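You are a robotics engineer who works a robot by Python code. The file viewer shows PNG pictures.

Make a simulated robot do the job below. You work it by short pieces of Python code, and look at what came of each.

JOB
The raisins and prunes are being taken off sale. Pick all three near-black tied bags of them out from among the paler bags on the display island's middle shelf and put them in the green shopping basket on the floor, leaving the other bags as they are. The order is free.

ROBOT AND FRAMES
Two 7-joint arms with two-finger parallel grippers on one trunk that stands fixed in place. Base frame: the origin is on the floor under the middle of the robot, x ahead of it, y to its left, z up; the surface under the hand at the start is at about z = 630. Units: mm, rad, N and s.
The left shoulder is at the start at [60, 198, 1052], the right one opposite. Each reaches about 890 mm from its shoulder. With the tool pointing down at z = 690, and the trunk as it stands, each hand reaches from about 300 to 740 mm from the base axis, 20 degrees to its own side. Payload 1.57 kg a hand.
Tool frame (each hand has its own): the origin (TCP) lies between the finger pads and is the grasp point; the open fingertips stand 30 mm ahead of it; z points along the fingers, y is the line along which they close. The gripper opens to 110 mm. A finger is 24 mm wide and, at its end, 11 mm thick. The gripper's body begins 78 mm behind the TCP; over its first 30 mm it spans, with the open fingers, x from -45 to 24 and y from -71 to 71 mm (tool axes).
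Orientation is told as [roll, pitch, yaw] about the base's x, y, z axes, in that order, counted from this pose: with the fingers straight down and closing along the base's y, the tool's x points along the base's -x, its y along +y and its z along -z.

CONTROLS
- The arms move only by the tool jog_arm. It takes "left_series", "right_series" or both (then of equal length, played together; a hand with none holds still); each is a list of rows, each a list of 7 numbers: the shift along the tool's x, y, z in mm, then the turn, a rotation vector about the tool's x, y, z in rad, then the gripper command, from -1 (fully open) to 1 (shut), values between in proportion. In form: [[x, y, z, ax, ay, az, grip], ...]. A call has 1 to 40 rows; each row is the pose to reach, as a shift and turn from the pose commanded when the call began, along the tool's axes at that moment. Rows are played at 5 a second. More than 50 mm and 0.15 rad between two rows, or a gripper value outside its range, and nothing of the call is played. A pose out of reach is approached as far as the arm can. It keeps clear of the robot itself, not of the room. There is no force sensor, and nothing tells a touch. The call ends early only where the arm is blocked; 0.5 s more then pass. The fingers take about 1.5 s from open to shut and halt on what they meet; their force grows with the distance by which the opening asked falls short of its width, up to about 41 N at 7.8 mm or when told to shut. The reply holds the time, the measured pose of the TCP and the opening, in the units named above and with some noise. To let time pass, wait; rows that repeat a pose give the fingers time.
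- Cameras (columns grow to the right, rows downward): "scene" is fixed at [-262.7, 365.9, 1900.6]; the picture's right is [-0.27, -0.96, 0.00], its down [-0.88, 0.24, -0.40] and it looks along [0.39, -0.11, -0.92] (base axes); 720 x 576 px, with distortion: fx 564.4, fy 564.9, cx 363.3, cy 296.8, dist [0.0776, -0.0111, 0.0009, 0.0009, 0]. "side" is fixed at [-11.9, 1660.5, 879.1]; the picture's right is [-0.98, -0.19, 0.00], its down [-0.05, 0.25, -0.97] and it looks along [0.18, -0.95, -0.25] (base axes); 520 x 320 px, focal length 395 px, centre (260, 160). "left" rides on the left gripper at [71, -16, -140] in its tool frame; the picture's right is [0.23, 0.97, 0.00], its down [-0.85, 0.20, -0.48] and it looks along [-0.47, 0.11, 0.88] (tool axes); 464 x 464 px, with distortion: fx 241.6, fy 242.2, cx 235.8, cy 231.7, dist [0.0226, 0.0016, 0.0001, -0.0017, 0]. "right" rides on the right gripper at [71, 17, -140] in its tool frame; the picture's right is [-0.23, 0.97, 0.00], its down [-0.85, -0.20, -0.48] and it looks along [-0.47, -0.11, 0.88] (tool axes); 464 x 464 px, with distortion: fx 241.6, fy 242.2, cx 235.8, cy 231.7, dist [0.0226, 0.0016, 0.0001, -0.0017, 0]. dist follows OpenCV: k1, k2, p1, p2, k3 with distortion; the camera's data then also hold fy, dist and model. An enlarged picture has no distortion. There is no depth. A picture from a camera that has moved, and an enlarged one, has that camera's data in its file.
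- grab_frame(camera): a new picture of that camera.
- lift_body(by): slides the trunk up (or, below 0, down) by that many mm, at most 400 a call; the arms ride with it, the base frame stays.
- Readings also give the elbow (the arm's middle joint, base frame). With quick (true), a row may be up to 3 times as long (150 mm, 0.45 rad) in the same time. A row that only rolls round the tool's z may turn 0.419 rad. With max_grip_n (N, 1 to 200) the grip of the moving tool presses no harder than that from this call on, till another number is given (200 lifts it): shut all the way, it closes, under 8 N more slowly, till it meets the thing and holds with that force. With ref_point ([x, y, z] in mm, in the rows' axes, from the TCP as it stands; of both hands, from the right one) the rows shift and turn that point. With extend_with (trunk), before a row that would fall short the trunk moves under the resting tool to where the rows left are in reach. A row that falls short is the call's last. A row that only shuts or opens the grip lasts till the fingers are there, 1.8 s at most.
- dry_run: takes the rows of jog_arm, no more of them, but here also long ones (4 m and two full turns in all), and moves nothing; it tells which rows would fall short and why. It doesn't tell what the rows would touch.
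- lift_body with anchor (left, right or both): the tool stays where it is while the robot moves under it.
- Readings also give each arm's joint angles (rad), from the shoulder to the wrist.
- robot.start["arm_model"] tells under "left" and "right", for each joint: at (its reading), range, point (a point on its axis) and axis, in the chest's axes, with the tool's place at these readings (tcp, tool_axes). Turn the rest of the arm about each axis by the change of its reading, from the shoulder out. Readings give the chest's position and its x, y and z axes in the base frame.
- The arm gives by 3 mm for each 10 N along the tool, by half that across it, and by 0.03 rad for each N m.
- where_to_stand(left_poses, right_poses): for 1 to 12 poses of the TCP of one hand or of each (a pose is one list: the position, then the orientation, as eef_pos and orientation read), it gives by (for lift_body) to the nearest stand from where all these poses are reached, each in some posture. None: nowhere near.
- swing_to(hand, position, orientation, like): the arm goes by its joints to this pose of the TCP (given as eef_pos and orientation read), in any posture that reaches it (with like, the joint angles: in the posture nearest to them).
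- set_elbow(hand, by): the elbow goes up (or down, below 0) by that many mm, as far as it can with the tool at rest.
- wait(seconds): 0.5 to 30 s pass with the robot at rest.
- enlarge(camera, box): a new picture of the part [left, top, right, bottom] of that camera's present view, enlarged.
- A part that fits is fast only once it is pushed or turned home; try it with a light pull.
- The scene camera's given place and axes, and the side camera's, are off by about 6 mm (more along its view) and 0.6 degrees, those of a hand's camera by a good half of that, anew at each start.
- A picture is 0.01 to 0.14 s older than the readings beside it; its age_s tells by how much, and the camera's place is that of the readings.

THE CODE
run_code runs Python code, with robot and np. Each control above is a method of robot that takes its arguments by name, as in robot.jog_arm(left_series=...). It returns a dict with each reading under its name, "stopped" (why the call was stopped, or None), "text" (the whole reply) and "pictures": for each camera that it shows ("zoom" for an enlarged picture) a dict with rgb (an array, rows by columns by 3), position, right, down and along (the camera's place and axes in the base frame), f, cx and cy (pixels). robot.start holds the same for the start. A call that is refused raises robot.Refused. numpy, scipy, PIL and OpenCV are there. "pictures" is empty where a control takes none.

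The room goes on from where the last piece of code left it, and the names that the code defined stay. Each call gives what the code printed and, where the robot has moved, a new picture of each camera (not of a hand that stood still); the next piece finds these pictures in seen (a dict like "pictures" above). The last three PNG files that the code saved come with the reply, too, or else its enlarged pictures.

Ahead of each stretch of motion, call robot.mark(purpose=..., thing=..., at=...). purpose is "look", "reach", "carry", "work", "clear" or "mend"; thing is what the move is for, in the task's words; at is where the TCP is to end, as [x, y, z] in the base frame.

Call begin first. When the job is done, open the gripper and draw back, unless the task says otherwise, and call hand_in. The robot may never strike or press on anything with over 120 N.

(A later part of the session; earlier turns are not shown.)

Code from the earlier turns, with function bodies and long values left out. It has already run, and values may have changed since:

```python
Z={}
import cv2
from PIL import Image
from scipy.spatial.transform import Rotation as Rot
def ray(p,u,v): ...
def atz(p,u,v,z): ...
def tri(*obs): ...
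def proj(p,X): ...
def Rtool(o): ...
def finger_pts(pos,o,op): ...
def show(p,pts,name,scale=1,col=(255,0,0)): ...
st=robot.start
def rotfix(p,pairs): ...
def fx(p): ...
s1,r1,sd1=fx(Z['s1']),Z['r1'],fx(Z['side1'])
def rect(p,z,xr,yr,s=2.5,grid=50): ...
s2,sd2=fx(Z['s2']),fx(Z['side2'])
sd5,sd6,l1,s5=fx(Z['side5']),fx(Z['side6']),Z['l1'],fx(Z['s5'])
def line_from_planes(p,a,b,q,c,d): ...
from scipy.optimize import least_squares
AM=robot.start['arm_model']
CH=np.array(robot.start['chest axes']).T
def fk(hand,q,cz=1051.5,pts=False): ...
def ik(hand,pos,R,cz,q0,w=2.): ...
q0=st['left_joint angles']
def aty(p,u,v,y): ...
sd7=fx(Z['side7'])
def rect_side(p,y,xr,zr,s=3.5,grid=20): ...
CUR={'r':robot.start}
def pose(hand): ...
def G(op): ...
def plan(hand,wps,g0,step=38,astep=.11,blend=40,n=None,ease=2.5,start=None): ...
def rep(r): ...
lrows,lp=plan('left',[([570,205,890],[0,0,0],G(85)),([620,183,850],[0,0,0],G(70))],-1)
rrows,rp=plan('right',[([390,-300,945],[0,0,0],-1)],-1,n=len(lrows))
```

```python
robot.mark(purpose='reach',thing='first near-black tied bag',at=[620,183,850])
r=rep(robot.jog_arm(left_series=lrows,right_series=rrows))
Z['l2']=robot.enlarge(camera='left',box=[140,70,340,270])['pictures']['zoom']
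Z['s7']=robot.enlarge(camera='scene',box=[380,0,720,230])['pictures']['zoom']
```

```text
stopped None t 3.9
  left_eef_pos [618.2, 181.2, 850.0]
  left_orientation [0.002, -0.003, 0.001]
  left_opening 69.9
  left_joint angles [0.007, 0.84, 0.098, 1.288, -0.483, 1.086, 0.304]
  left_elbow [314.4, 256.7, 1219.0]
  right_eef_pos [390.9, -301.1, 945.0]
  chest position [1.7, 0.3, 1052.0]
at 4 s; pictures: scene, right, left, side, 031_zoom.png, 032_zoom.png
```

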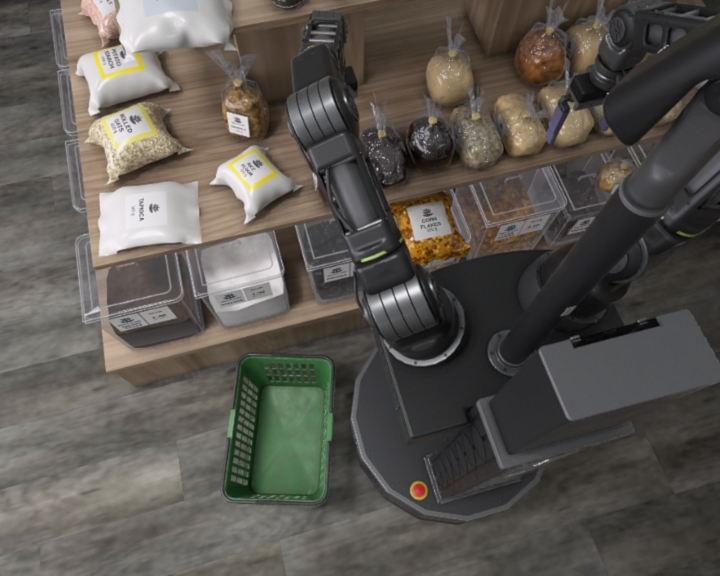

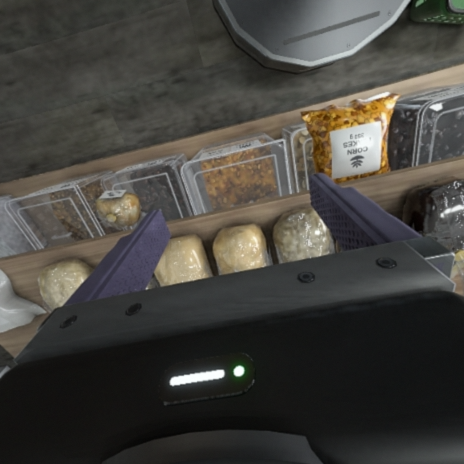

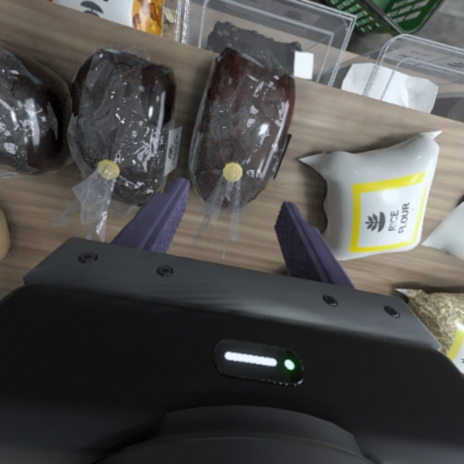

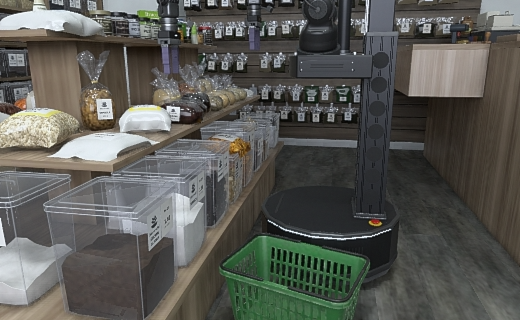

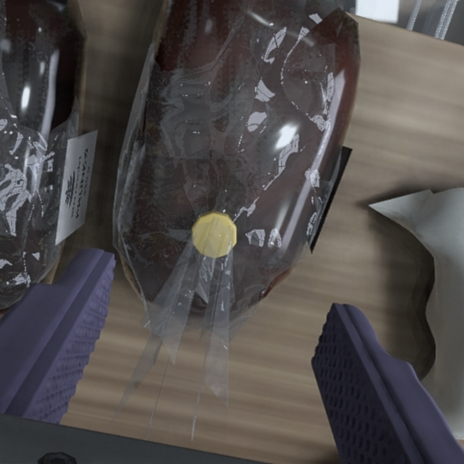

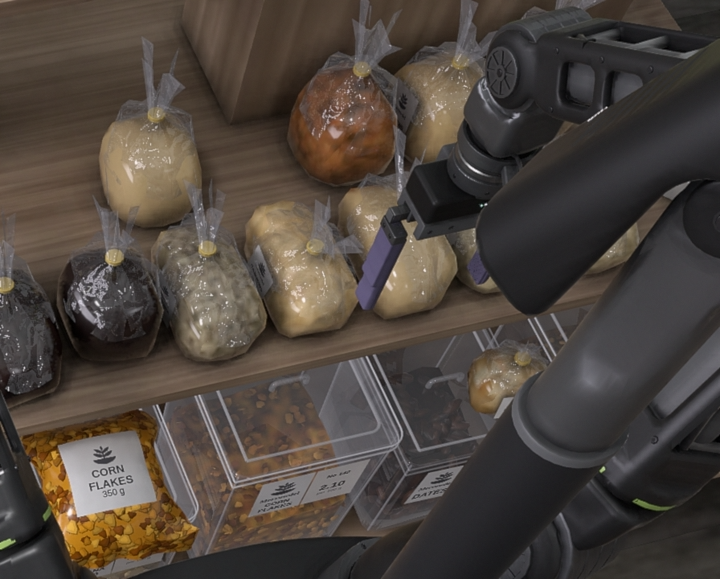

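```python
l2=Z['l2'];L1=seen['left']
print('A',atz(l2,214,234,725),tri((l2,214,234),(sd1,174,187)),tri((l2,214,234),(sd1,174,187),(s1,123,332)))
print('B',atz(L1,108,169,718),tri((L1,108,169),(sd1,193,181)),tri((L1,108,169),(sd1,193,181),(s1,295,263),(r1,229,297)))
print('tuft',[atz(l2,u,v,790) for u,v in[(115,420),(193,440),(226,400),(175,362)]])
Z['side8']=robot.enlarge(camera='side',box=[135,40,235,130])['pictures']['zoom']
show(fx(Z['side8']),np.vstack([finger_pts(r['left_eef_pos'],r['left_orientation'],70),[[618,183,723]]]),'a.png',2)
show(l2,np.vstack([finger_pts(r['left_eef_pos'],r['left_orientation'],70),[[618,183,725]]]),'b.png',2)
```

```text
A [615.5 176.7 725. ] (array([618.5, 177.7, 720.9]), [2.0, 2.0]) (array([619.5, 179. , 722.4]), [3.9, 1.0, 3.7])
B [646.6  42.  718. ] (array([649.4,  41.2, 715.1]), [1.7, 1.7]) (array([649.4,  44.5, 717.5]), [3.7, 1.8, 2.9, 1.2])
tuft [array([685.1, 150.5, 790. ]), array([687.7, 184.7, 790. ]), array([664.8, 193.9, 790. ]), array([652.1, 169.9, 790. ])]
at 4 s; pictures: a.png, b.png
```

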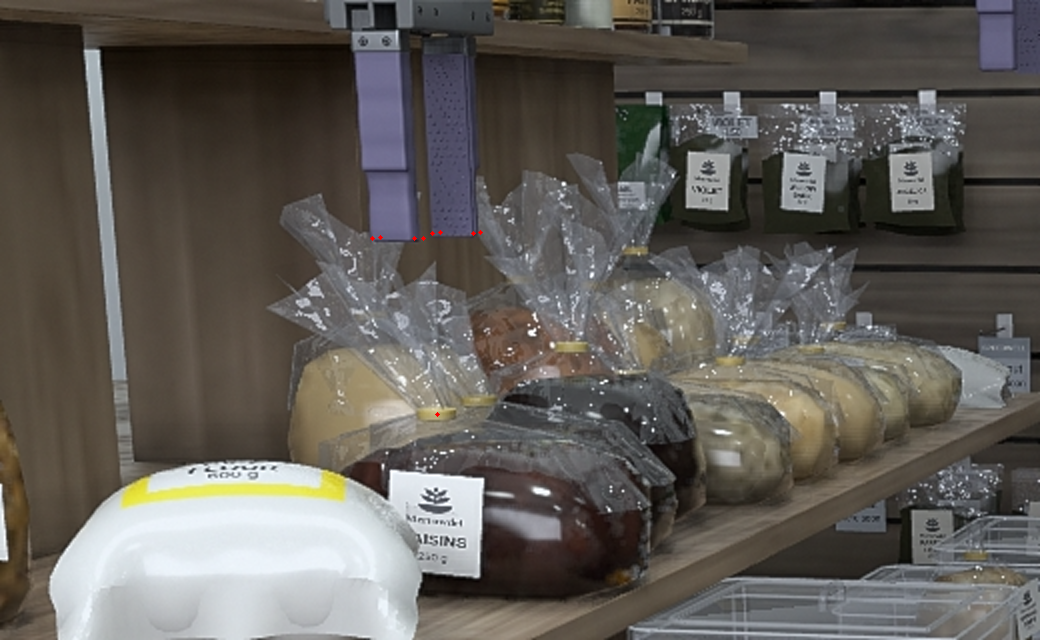

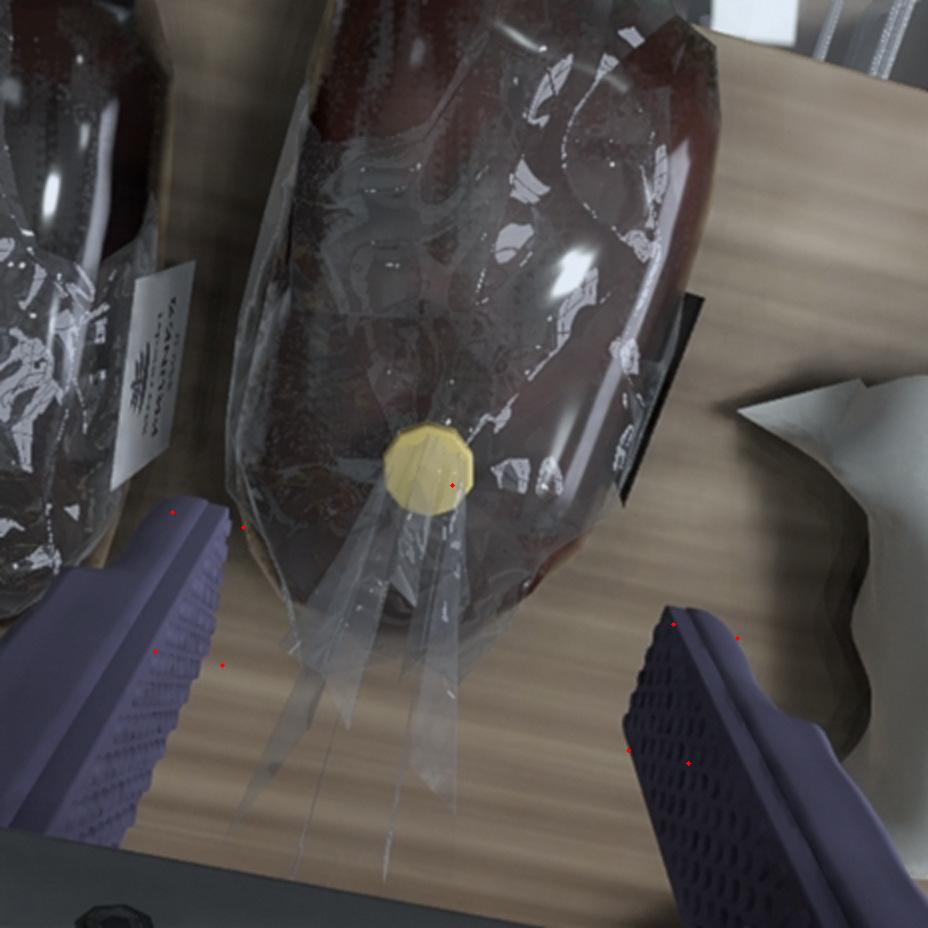

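```python
Z['l3']=robot.enlarge(camera='left',box=[150,115,200,185])['pictures']['zoom']
Image.fromarray(np.rot90(Z['l3']['rgb'],-1)).save('a.png')
robot.mark(purpose='reach',thing='first near-black tied bag',at=[622,179.5,745])
rows,_=plan('left',[([622,179.5,745],[0,0,0],G(60))],G(70),step=28)
rows.append(rows[-1][:6]+[1.0])
r=rep(robot.jog_arm(left_series=rows))
Image.fromarray(robot.enlarge(camera='side',box=[135,50,235,135])['pictures']['zoom']['rgb']).save('b.png')
```

```text
stopped None t 6.5
  left_eef_pos [623.6, 181.7, 751.2]
  left_orientation [-0.001, 0.0, 0.001]
  left_opening 24.8
  left_joint angles [0.042, 1.028, 0.058, 1.241, -0.503, 0.932, 0.304]
  left_elbow [340.0, 251.7, 1170.2]
  right_eef_pos [390.8, -301.4, 945.3]
  chest position [1.7, -0.7, 1051.7]
at 7 s; pictures: scene, left, side, a.png, b.png
```

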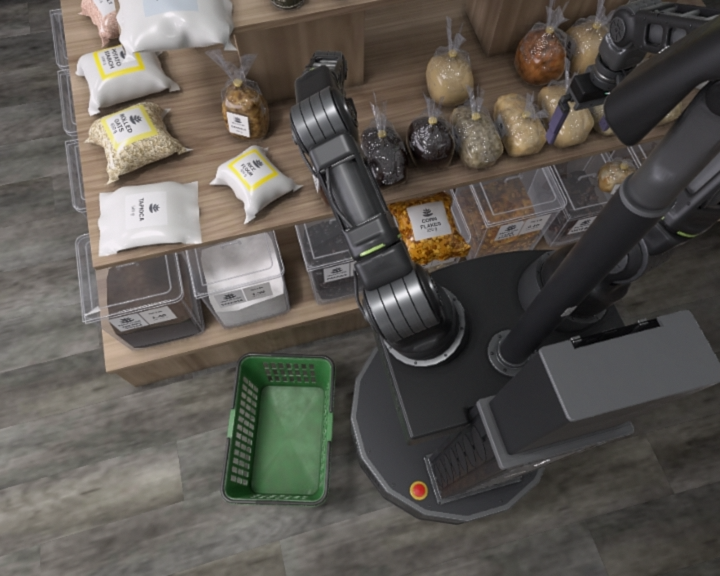

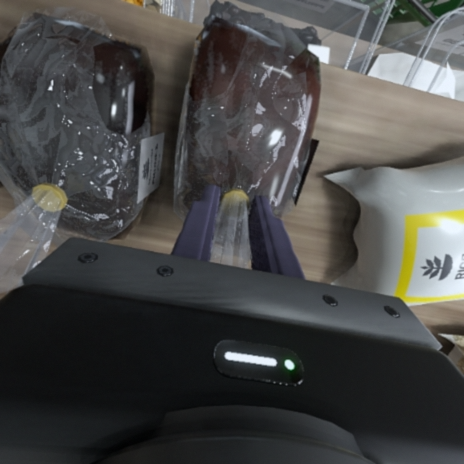

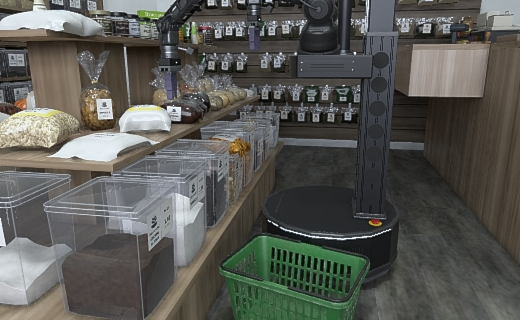

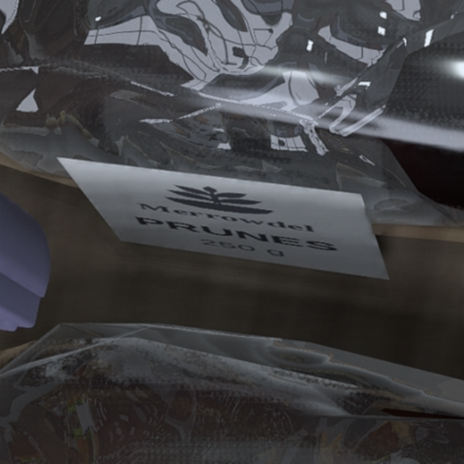

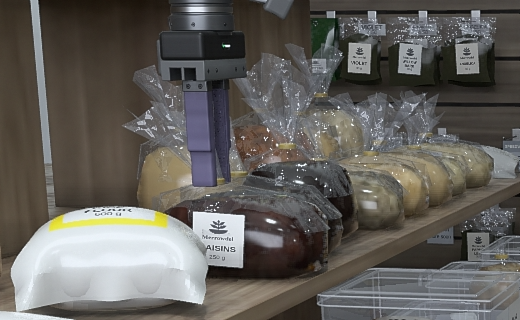

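```python
robot.mark(purpose='carry',thing='first near-black tied bag',at=[600,185,850])
rows,_=plan('left',[([622,181,800],[0,0,0],1),([600,185,850],[0,0,0],1)],1,step=25,start=(np.array([622,180,745.]),Rtool([0,0,0])))
r=rep(robot.jog_arm(left_series=rows))
Z['side9']=robot.enlarge(camera='side',box=[125,30,245,135])['pictures']['zoom']
```

```text
stopped None t 8.3
  left_eef_pos [601.3, 186.9, 854.1]
  left_orientation [-0.003, 0.0, 0.001]
  left_opening 24.7
  left_joint angles [0.023, 0.773, 0.106, 1.388, -0.487, 1.056, 0.314]
  left_elbow [299.6, 266.3, 1233.5]
  right_eef_pos [391.2, -301.2, 945.4]
  chest position [3.3, -0.3, 1051.3]
at 8 s; pictures: scene, left, side, 040_zoom.png
```

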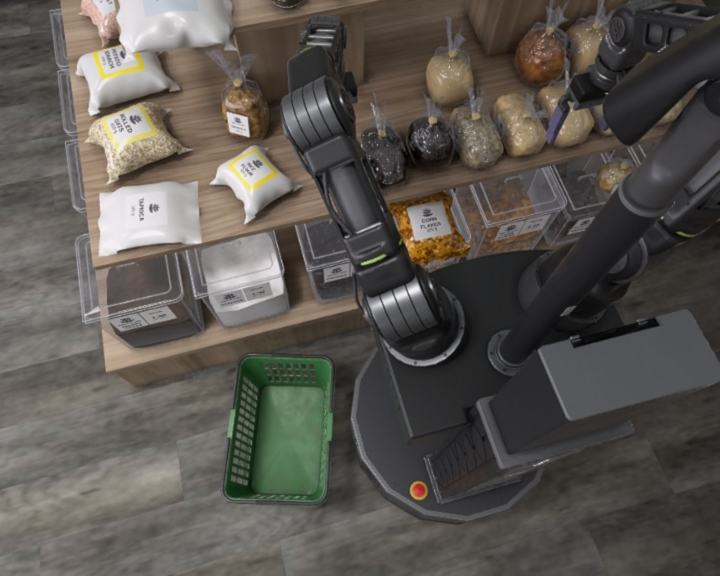

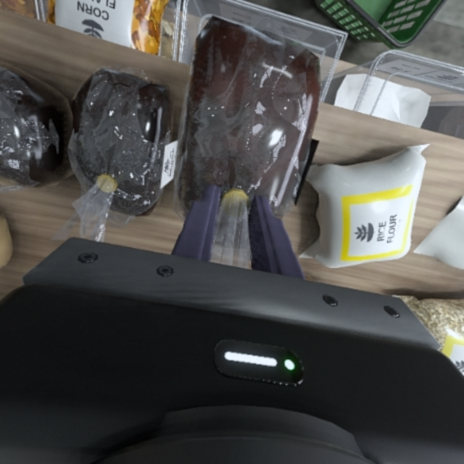

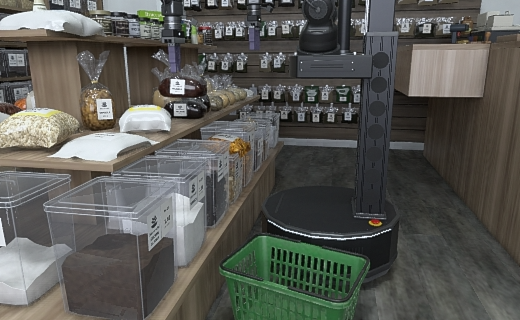

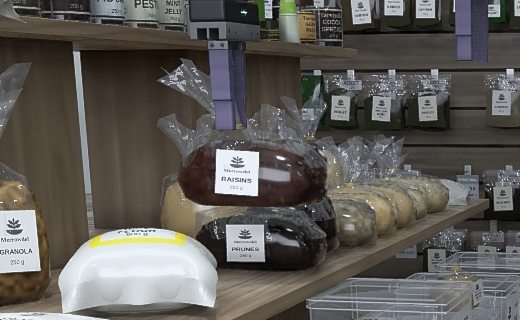

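```python
Lh=seen['left'];SD9=fx(Z['side9'])
Image.fromarray(rect(L1,667,(480,720),(-130,260),2.6,grid=20)).save('a.png')
Image.fromarray(np.hstack([rect(s2,8,(-180,380),(280,720),1.3),rect(l1,8,(-180,380),(280,720),1.3)])).save('b.png')
Image.fromarray(np.hstack([rect(s2,235,(-180,380),(280,720),1.3),rect(l1,235,(-180,380),(280,720),1.3)])).save('c.png')
np.set_printoptions(precision=2)
qb=[1.4,1.6,0,1.1,0,0,0]
for cz in (900,880,860):
    for nm,P,o,qq in [('B',[648,44,747],[0,-.12,0],q0),('Bup',[620,50,850],[0,-.12,0],q0),('C',[635,-86,768],[0,-.25,-.25],q0),('Cup',[600,-70,870],[0,-.25,-.25],q0),
                   ('a',[213,495,133],[0,0,1.27],qb),('b',[106,533,128],[0,-.12,1.27],qb),('c',[-8,548,150],[0,-.25,1.27],qb)]:
        q,e=ik('left',np.array(P),Rtool(o),cz,qq);print(cz,nm,q,round(e,1))
np.set_printoptions(precision=1)
```

```text
900 B [-0.28  0.95  0.04  1.1  -0.45  1.12  0.48] 0.1
900 Bup [-0.32  0.76  0.08  1.12 -0.44  1.3   0.49] 0.1
900 C [-0.47  1.01  0.08  1.06 -0.5   1.05  0.46] 0.1
900 Cup [-0.49  0.8   0.13  1.13 -0.5   1.2   0.47] 0.1
900 a [ 1.16  1.85 -0.17  0.78  0.02  0.19  0.16] 0.0
900 b [ 1.49  1.82 -0.    0.86 -0.11  0.   -0.11] 0.0
900 c [ 1.9   1.76  0.22  1.   -0.55 -0.16 -0.18] 0.1
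880 B [-0.29  0.93  0.05  1.07 -0.45  1.17  0.48] 0.1
880 Bup [-0.33  0.76  0.09  1.07 -0.44  1.36  0.48] 0.1
880 C [-0.48  0.99  0.08  1.03 -0.49  1.09  0.45] 0.1
880 Cup [-0.51  0.8   0.13  1.08 -0.49  1.26  0.46] 0.1
880 a [ 1.14  1.75 -0.17  0.95  0.04  0.13  0.14] 0.0
880 b [ 1.48  1.72 -0.01  1.01 -0.11 -0.06 -0.1 ] 0.0
880 c [ 1.88  1.67  0.16  1.13 -0.53 -0.22 -0.13] 0.0
860 B [-0.3   0.91  0.05  1.04 -0.44  1.22  0.47] 0.1
860 Bup [-0.42  0.76 -0.05  1.01 -0.34  1.39  0.42] 0.2
860 C [-0.48  0.98  0.09  1.   -0.49  1.14  0.44] 0.1
860 Cup [-0.52  0.8   0.13  1.02 -0.48  1.32  0.44] 0.1
860 a [ 1.13  1.66 -0.17  1.08  0.06  0.09  0.12] 0.0
860 b [ 1.47  1.64 -0.02  1.14 -0.11 -0.1  -0.09] 0.0
860 c [ 1.86  1.58  0.12  1.25 -0.51 -0.26 -0.11] 0.0
at 8 s; pictures: a.png, b.png, c.png
```

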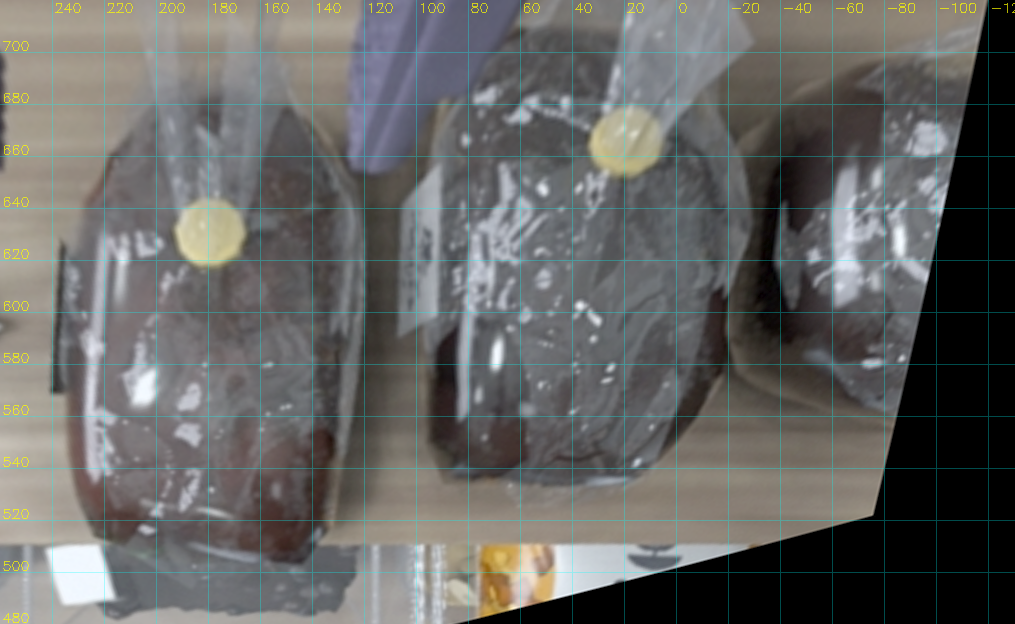

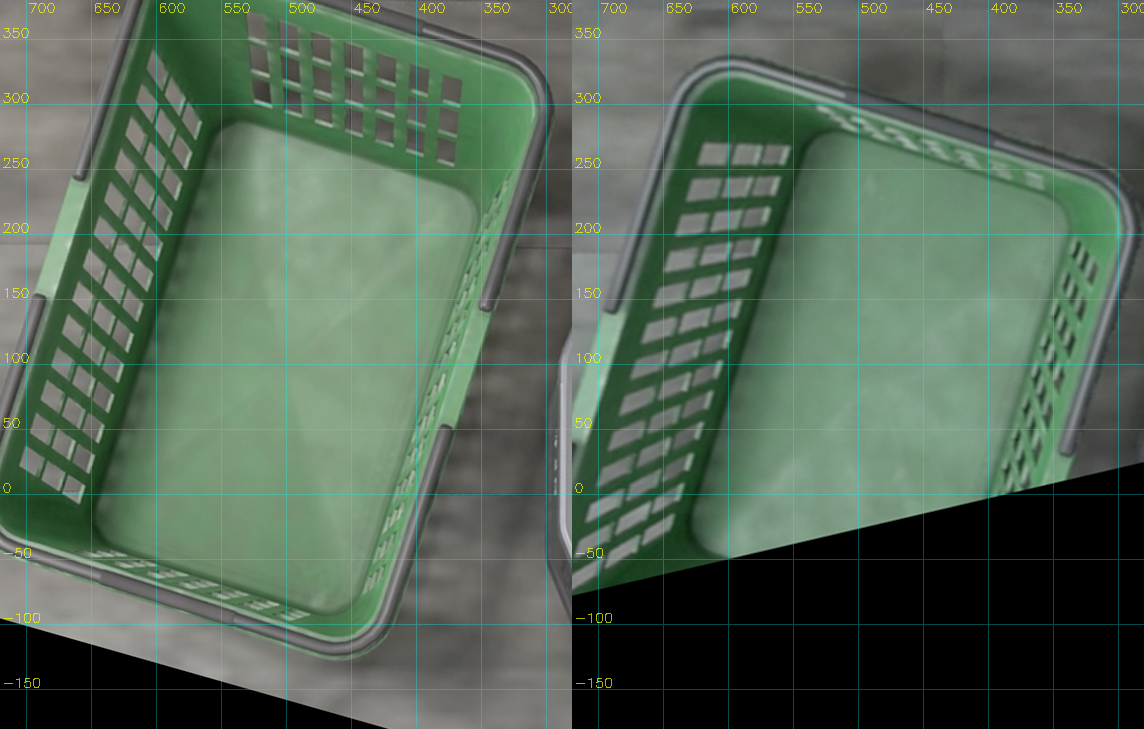

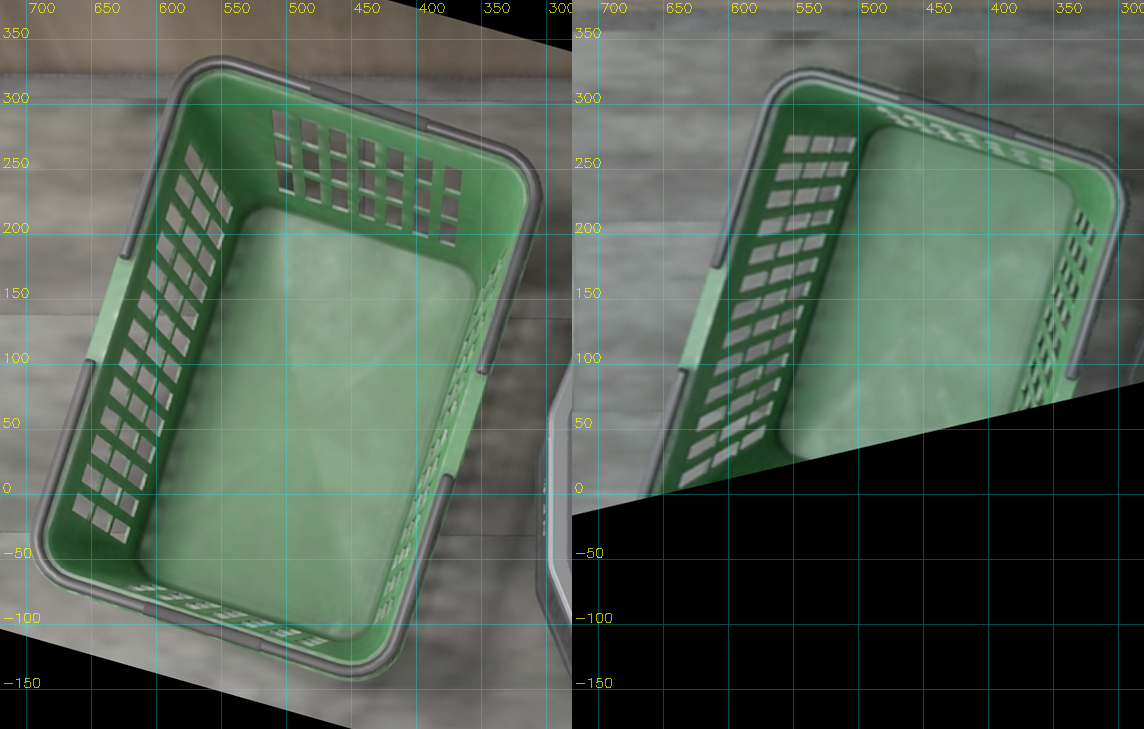

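```python
YB=1.257;cB=np.array([96,499.]);uB=np.array([np.sin(YB),-np.cos(YB)]);vB=np.array([np.cos(YB),np.sin(YB)])
tA=cB+110*uB+31*vB-3*uB;print(tA)
rows,ps=plan('left',[([450,300,850],[0,0,.45],1),([260,450,720],[0,0,1.1],1),([tA[0],tA[1],570],[0,0,YB],1)],1,step=36,blend=70)
d=robot.dry_run(left_series=rows)['text'];print(len(rows),d)
if d.startswith('every row'):
    robot.mark(purpose='carry',thing='first near-black tied bag',at=[tA[0],tA[1],570])
    r=rep(robot.jog_arm(left_series=rows))
```

```text
[207.3 495.5]
20 every row is in reach
stopped None t 12.8
  left_eef_pos [208.3, 496.2, 568.4]
  left_orientation [0.009, 0.005, 1.255]
  left_opening 24.2
  left_joint angles [0.984, 0.84, -0.215, 1.995, -0.356, 0.007, 0.508]
  left_elbow [192.8, 459.4, 1146.6]
  right_eef_pos [389.9, -300.7, 945.4]
  chest position [1.6, 0.4, 1052.0]
at 13 s; pictures: scene, left, side
```

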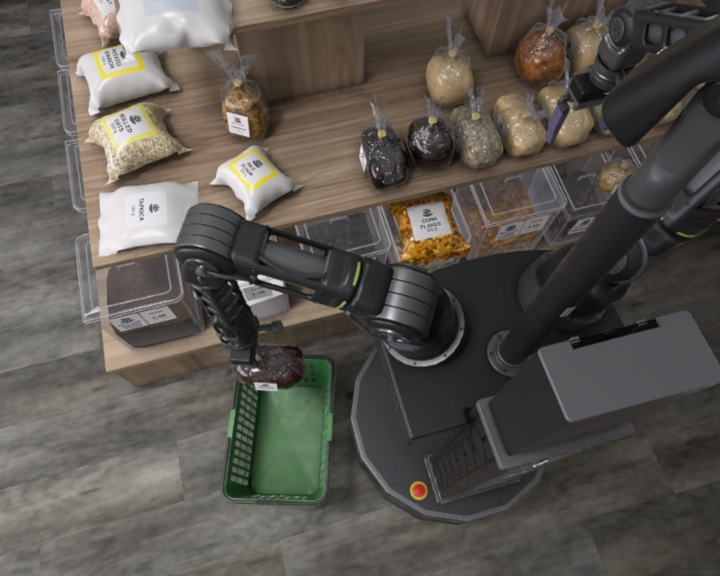

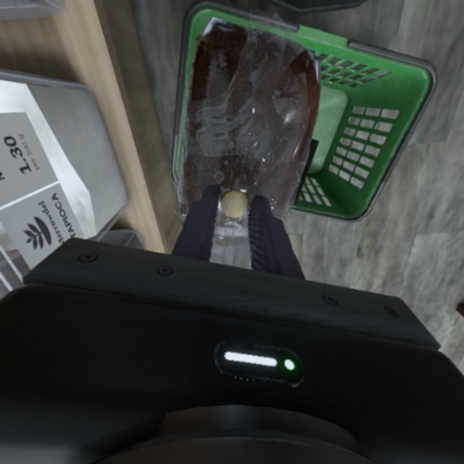

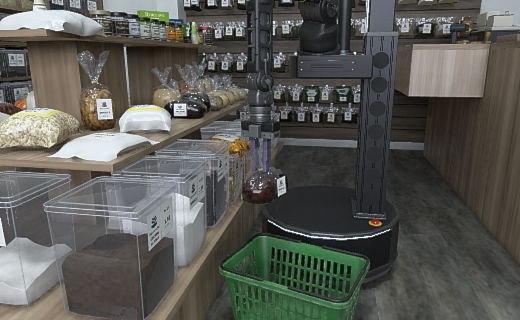

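```python
La=seen['left']
robot.mark(purpose='carry',thing='first near-black tied bag',at=[tA[0],tA[1],400])
r=rep(robot.lift_body(by=-170))
Lb=robot.grab_frame(camera='left')['pictures']['left']
Image.fromarray(np.hstack([cv2.resize(x['rgb'][0:280,150:350],None,fx=2,fy=2,interpolation=cv2.INTER_CUBIC) for x in(Lh,La,Lb)])).save('a.png')
Z['side10']=robot.enlarge(camera='side',box=[200,180,390,320])['pictures']['zoom']
Image.fromarray(Z['side10']['rgb']).save('b.png')
Z['s8']=robot.enlarge(camera='scene',box=[190,330,370,520])['pictures']['zoom']
Image.fromarray(Z['s8']['rgb']).save('c.png')
```

```text
stopped None t 15.4
  left_eef_pos [206.9, 496.3, 398.1]
  left_orientation [0.003, 0.001, 1.255]
  left_opening 24.2
  left_joint angles [0.997, 0.838, -0.208, 1.998, -0.723, 0.0, 0.867]
  left_elbow [189.6, 464.3, 976.6]
  right_eef_pos [390.2, -300.5, 775.6]
  chest position [1.4, 0.2, 882.2]
at 15 s; pictures: scene, right, left, side, a.png, b.png, c.png
```

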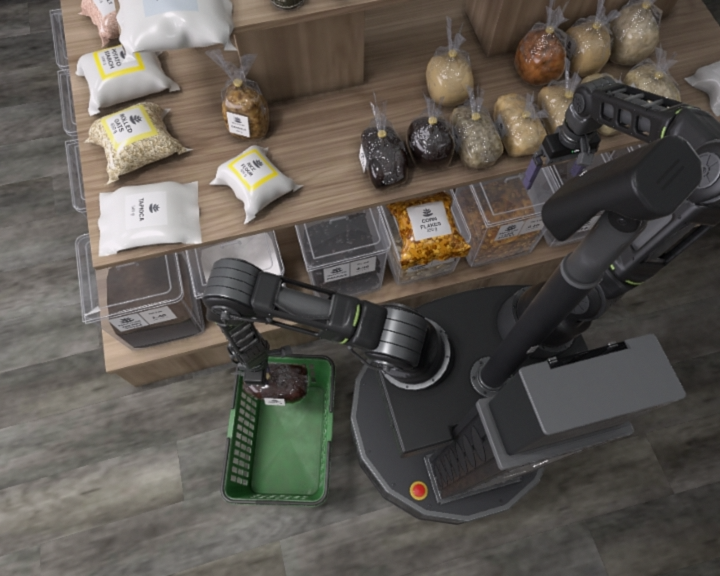

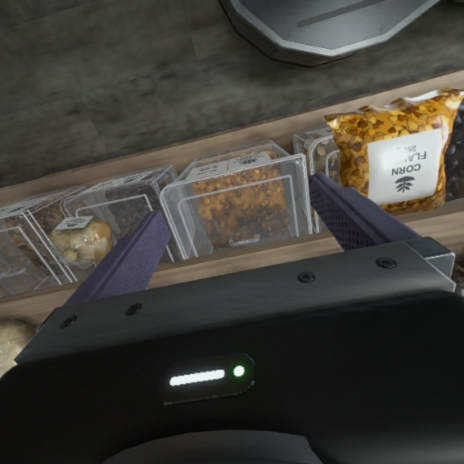

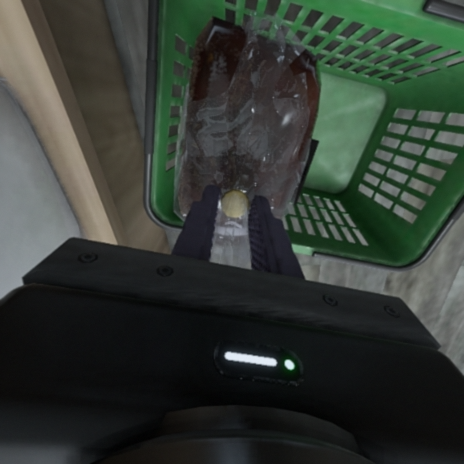

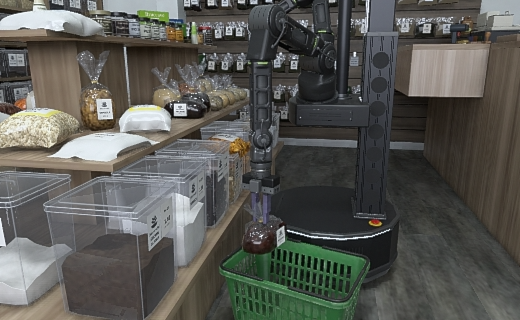

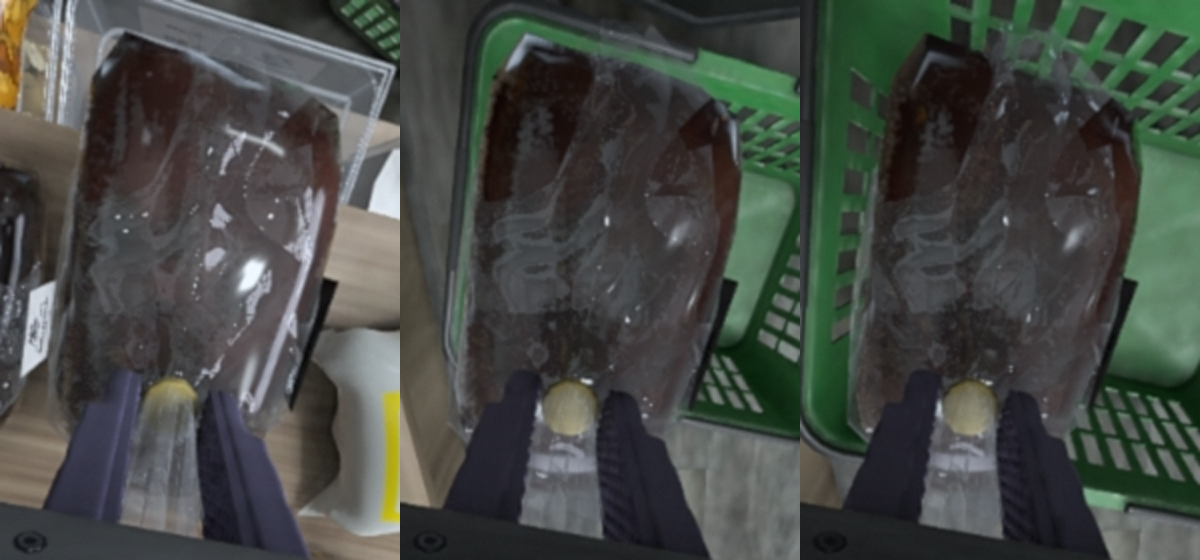

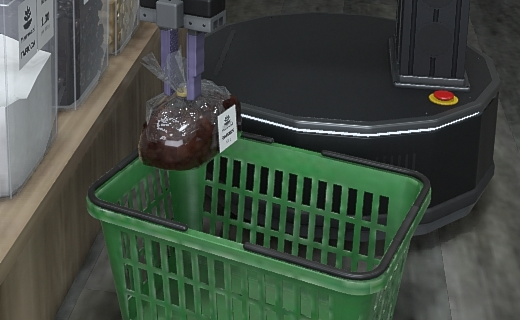

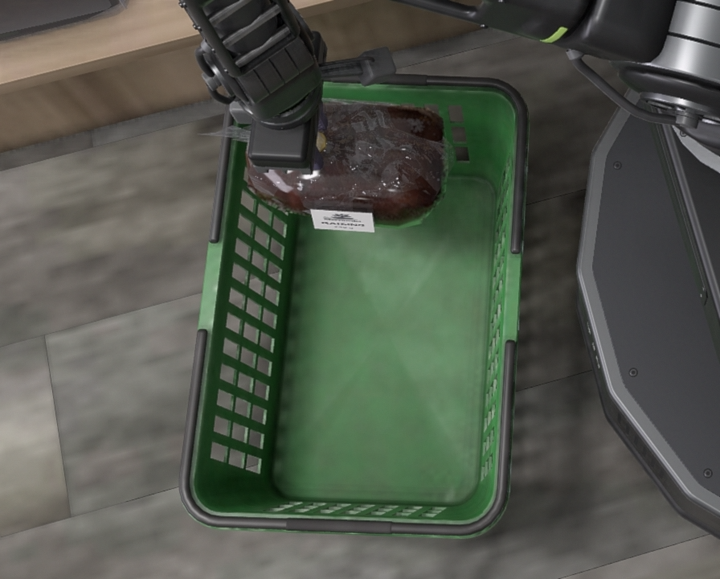

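```python
s8,sd10=fx(Z['s8']),fx(Z['side10'])
p,Rt=pose('left')
print('tie',tri((s8,320,141),(sd10,182,94)),p, proj(s8,p+[ -1,-4,-28]),proj(sd10,p+[-1,-4,-28]))
def rr(c,hu,hv,z,rad=25,n=6):
    P=[]
    for k,(su,sv) in enumerate([(1,1),(-1,1),(-1,-1),(1,-1)]):
        for a in np.linspace(0,np.pi/2,n)+k*np.pi/2:
            P.append([su*(hu-rad)+rad*np.cos(a),sv*(hv-rad)+rad*np.sin(a)])
    P=np.array(P);Q=[]
    for i in range(len(P)):
        a,b=P[i],P[(i+1)%len(P)];m=max(1,int(np.linalg.norm(b-a)/15))
        Q+=[a+(b-a)*t/m for t in range(m)]
    Q=np.array(Q);return np.c_[c+Q[:,:1]*uB+Q[:,1:]*vB,np.full(len(Q),z)]
BK=np.vstack([rr(cB,165,104,8),rr(cB,212,145,235,40)])
show(Lb,BK,'a.png',2);show(La,BK,'b.png',2);show(s8,BK,'c.png')
```

```text
tie (array([208.7, 495. , 367. ]), [1.5, 1.5]) [206.9 496.3 398.1] [[323.5 144. ]] [[183.3  91. ]]
at 15 s; pictures: a.png, b.png, c.png
```

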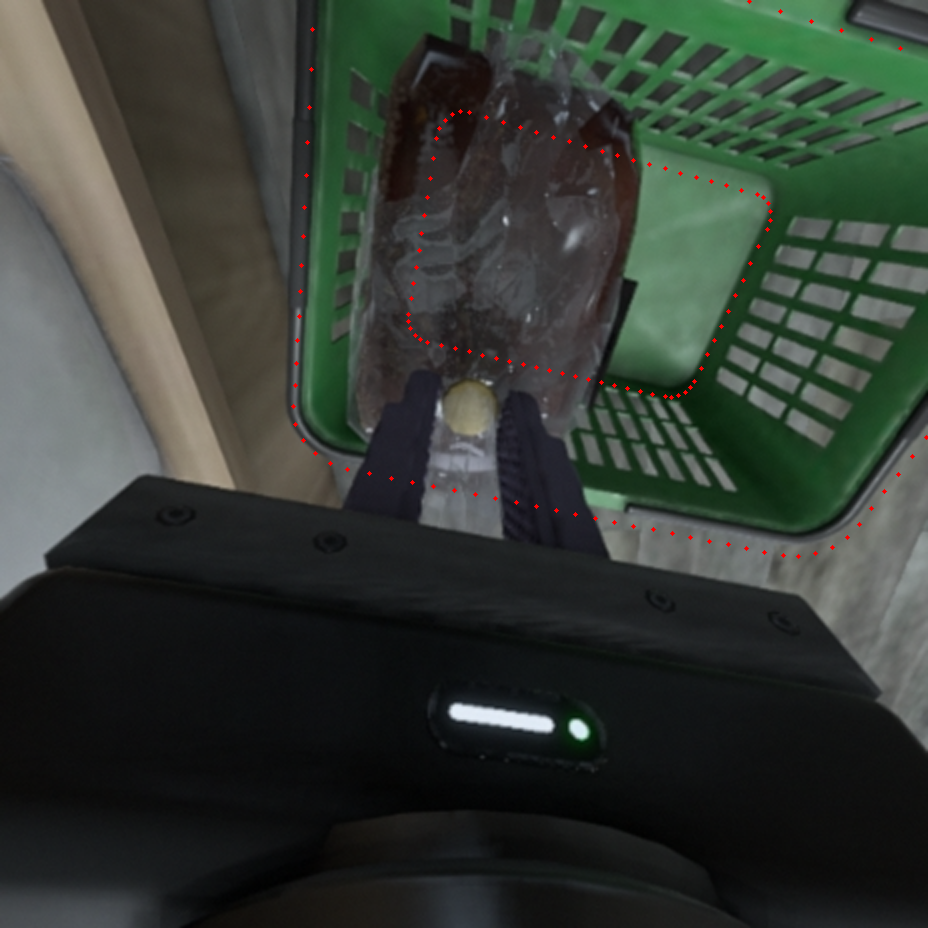

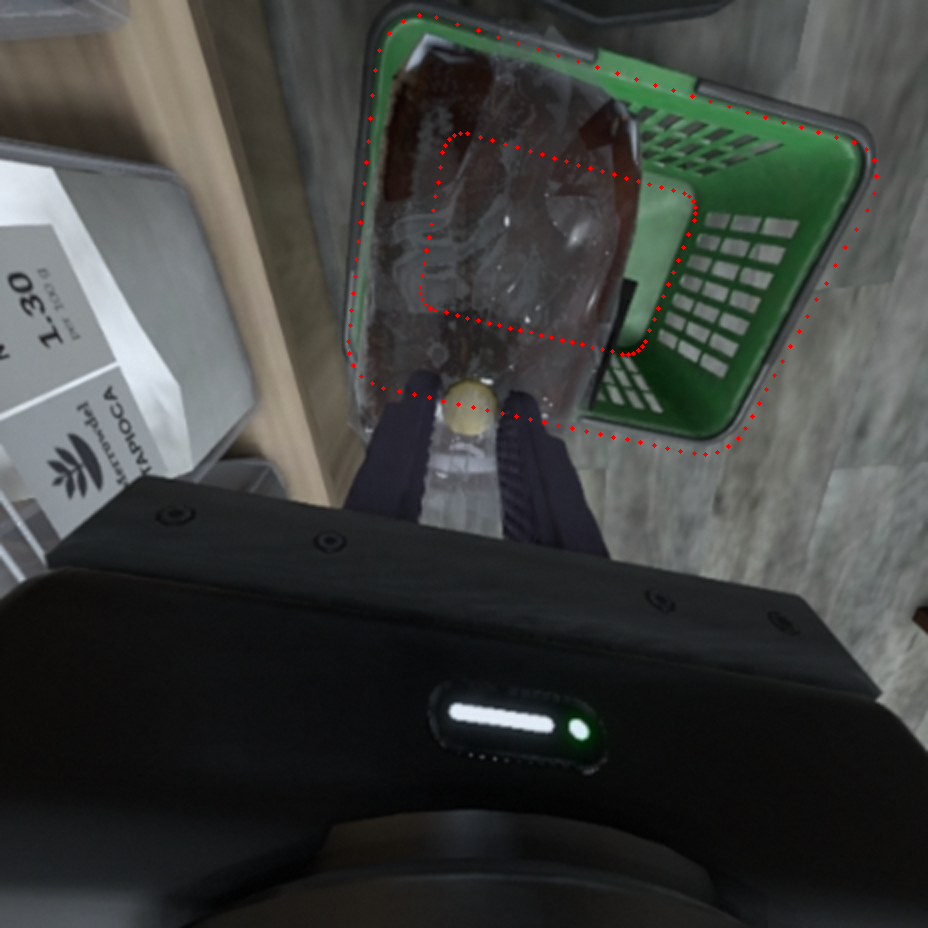

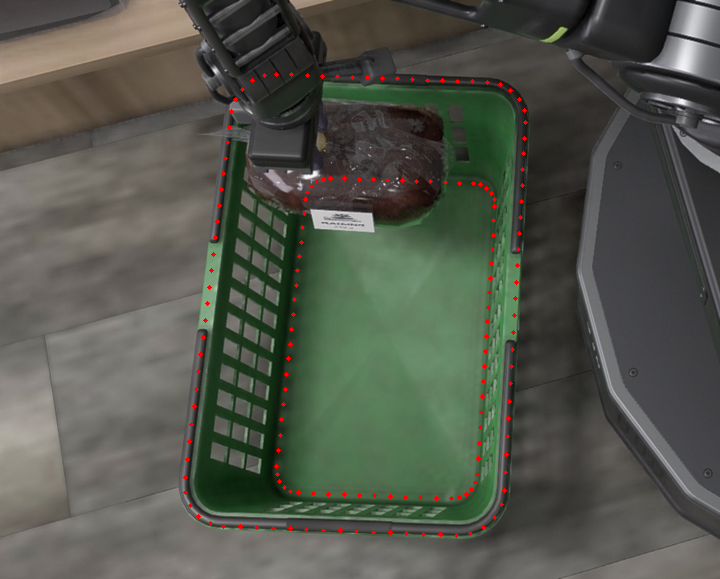

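```python
cB=np.array([94,494.5]);tA=cB+111*uB+31*vB-3*uB
robot.mark(purpose='carry',thing='first near-black tied bag',at=[tA[0],tA[1],129])
rows,ps=plan('left',[([tA[0],tA[1],129],[0,0,YB],1)],1,step=30,ease=3.5)
r=rep(robot.jog_arm(left_series=rows));print(tA)
Z['s9']=robot.enlarge(camera='scene',box=[190,330,370,520])['pictures']['zoom']
```

```text
stopped None t 19.1
  left_eef_pos [206.8, 489.0, 129.6]
  left_orientation [0.002, 0.002, 1.255]
  left_opening 24.2
  left_joint angles [1.239, 1.752, -0.023, 0.953, -0.714, 0.141, 0.717]
  left_elbow [156.3, 429.7, 702.7]
  right_eef_pos [390.2, -300.4, 775.1]
  chest position [1.4, 0.1, 882.1]
[206.3 490.6]
at 19 s; pictures: scene, left, side, 051_zoom.png
```

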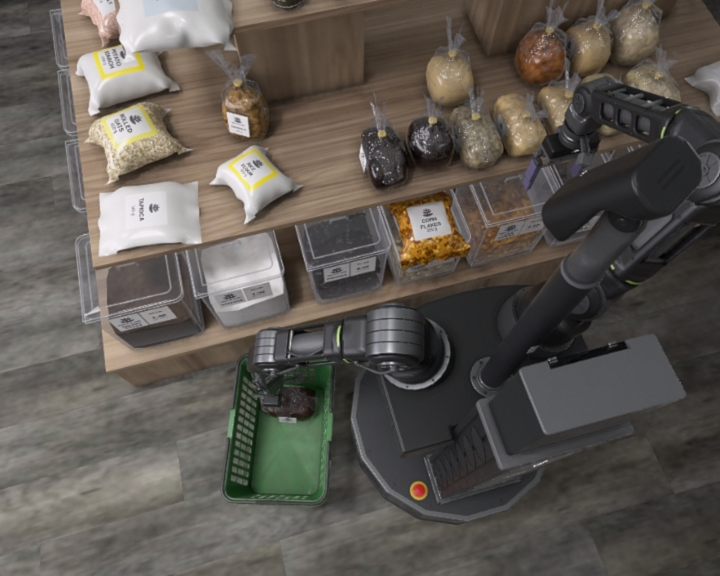

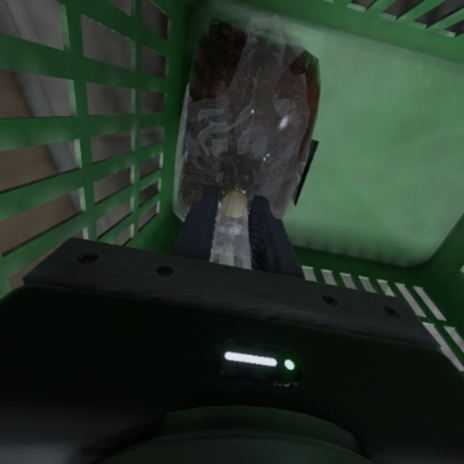

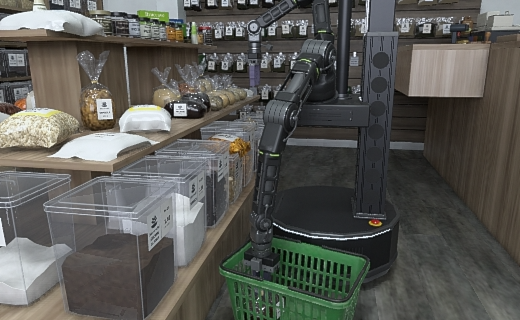

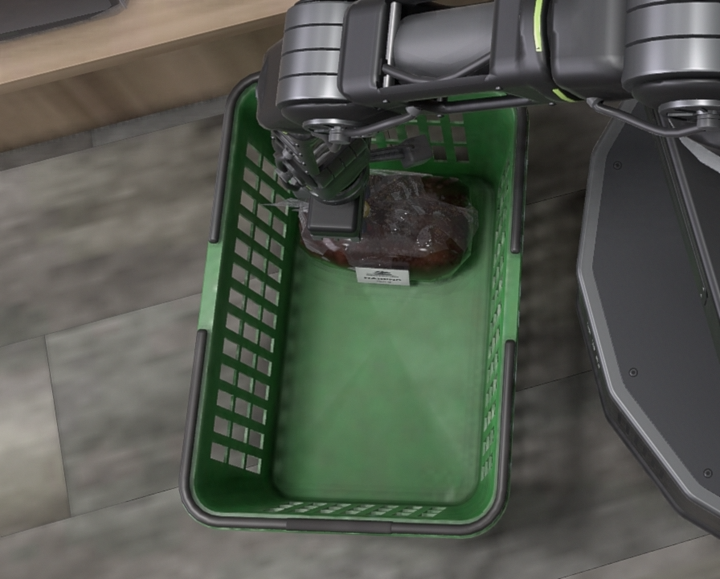

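```python
oB=[0,-.18,0];zB=Rtool(oB)[:,2];tipB=np.array([652.,44.5,717]);gB=tipB-30*zB;preB=gB-90*zB;print(gB,preB)
p,_=pose('left')
rows,ps=plan('left',[([p[0],p[1],300],[0,0,YB],G(62)),([235,465,560],[0,-.05,1.1],G(66)),([340,370,770],[0,-.15,.65],G(70)),([520,150,850],[0,-.18,.12],G(70)),(preB,oB,G(70))],G(62),step=42,blend=60)
rows=[[0,0,0,0,0,0,G(62)]]+rows
d=robot.dry_run(left_series=rows)['text'];print(len(rows),d)
# split marks: let go and rise, then reach
if d.startswith('every row'):
    robot.mark(purpose='clear',thing='first near-black tied bag',at=[p[0],p[1],330])
    rows,ps=plan('left',[([p[0],p[1],330],[0,0,YB],G(62))],G(62),step=42,ease=2)
    r=rep(robot.jog_arm(left_series=[[0,0,0,0,0,0,G(62)]]+rows))
    rows,ps=plan('left',[([235,465,560],[0,-.05,1.1],G(66)),([340,370,770],[0,-.15,.65],G(70)),([520,150,850],[0,-.18,.12],G(70)),(preB,oB,G(70))],G(62),step=42,blend=60)
    if r['stopped'] is None and r['left_opening']>55:
        robot.mark(purpose='reach',thing='second near-black tied bag',at=list(preB))
        r=rep(robot.jog_arm(left_series=rows))
        Z['l4']=robot.enlarge(camera='left',box=[140,90,340,290])['pictures']['zoom']
        Z['s10']=robot.enlarge(camera='scene',box=[190,330,370,520])['pictures']['zoom']
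        Z['side11']=robot.enlarge(camera='side',box=[135,50,235,135])['pictures']['zoom']
```

```text
[646.6  44.5 746.5] [630.5  44.5 835.1]
31 every row is in reach
stopped None t 21.8
  left_eef_pos [204.6, 487.1, 327.7]
  left_orientation [0.002, -0.001, 1.256]
  left_opening 61.5
  left_joint angles [0.981, 1.079, -0.244, 1.834, -0.597, -0.087, 0.794]
  left_elbow [211.9, 467.6, 905.3]
  right_eef_pos [389.8, -302.7, 775.7]
  chest position [1.4, -0.0, 882.1]
stopped None t 27.9
  left_eef_pos [631.8, 48.2, 836.0]
  left_orientation [0.0, -0.182, 0.003]
  left_opening 69.5
  left_joint angles [-0.117, 0.792, 0.464, 1.133, -0.742, 1.332, 0.63]
  left_elbow [296.8, 227.0, 1078.1]
  right_eef_pos [389.8, -303.0, 775.8]
  chest position [0.9, -0.4, 882.3]
at 28 s; pictures: scene, left, side, 056_zoom.png, 057_zoom.png, 058_zoom.png
```

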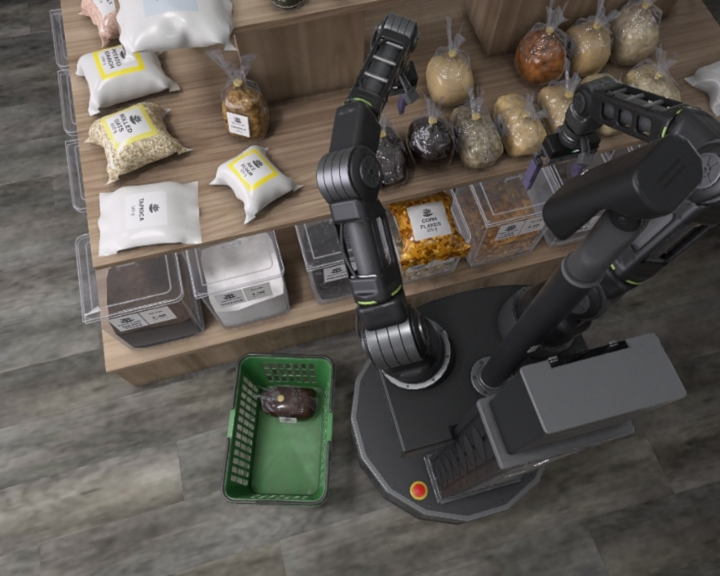

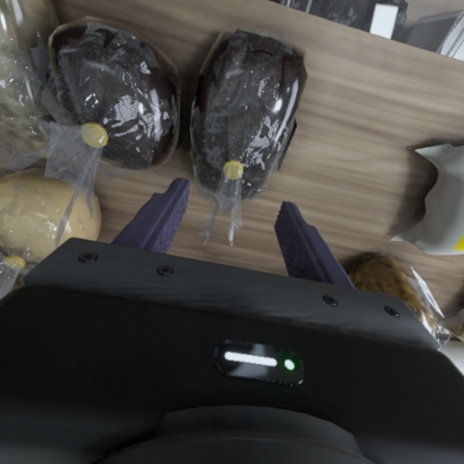

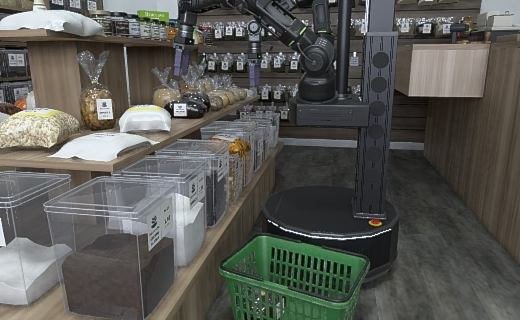

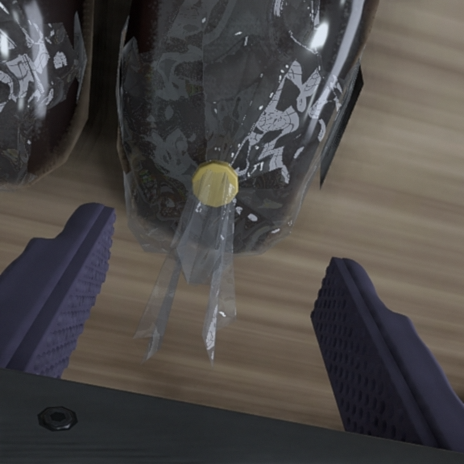

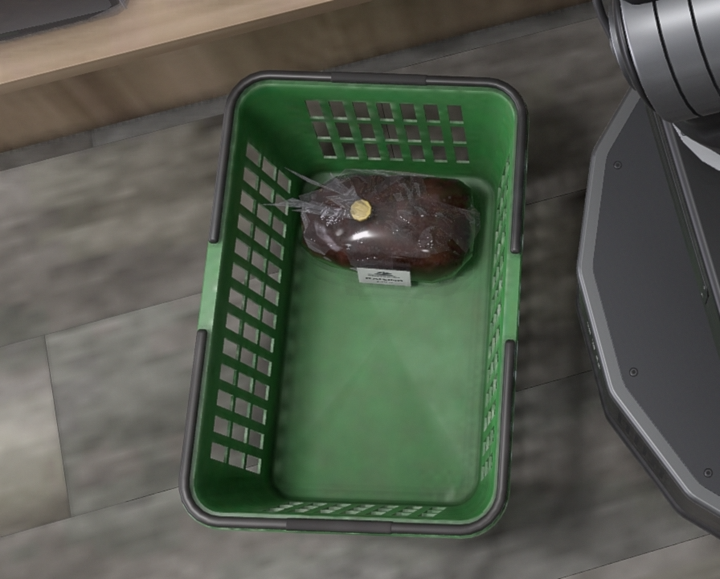

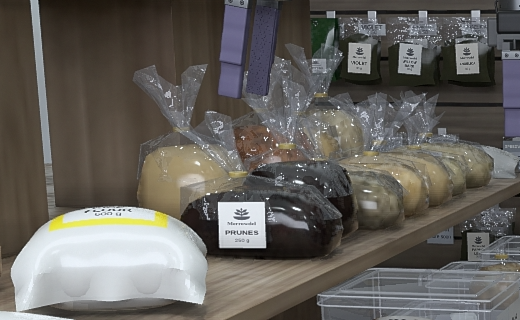

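```python
l4=Z['l4'];L2=seen['left'];sd11=fx(Z['side11'])
print('B',atz(l4,215,184,719),tri((l4,215,184),(sd11,238,173)),aty(sd11,238,173,45))
print('C',atz(L2,94,134,740),tri((L2,94,134),(sd11,287,144)),aty(sd11,287,144,-86))
Image.fromarray(rect(L2,672,(500,760),(-200,130),2.8,grid=20)).save('a.png')
Image.fromarray(rect_side(sd11,45,(500,740),(610,860))).save('b.png')
Image.fromarray(rect(fx(Z['s10']),50,(-120,320),(320,680),2,grid=20)).save('c.png')
```

```text
B [648.   44.1 719. ] (array([648.9,  44.3, 718. ]), [0.5, 0.5]) [649.1  45.  718.3]
C [636.4 -85.4 740. ] (array([636.4, -84.5, 741.4]), [0.6, 0.6]) [637.6 -86.  741.4]
at 28 s; pictures: a.png, b.png, c.png
```

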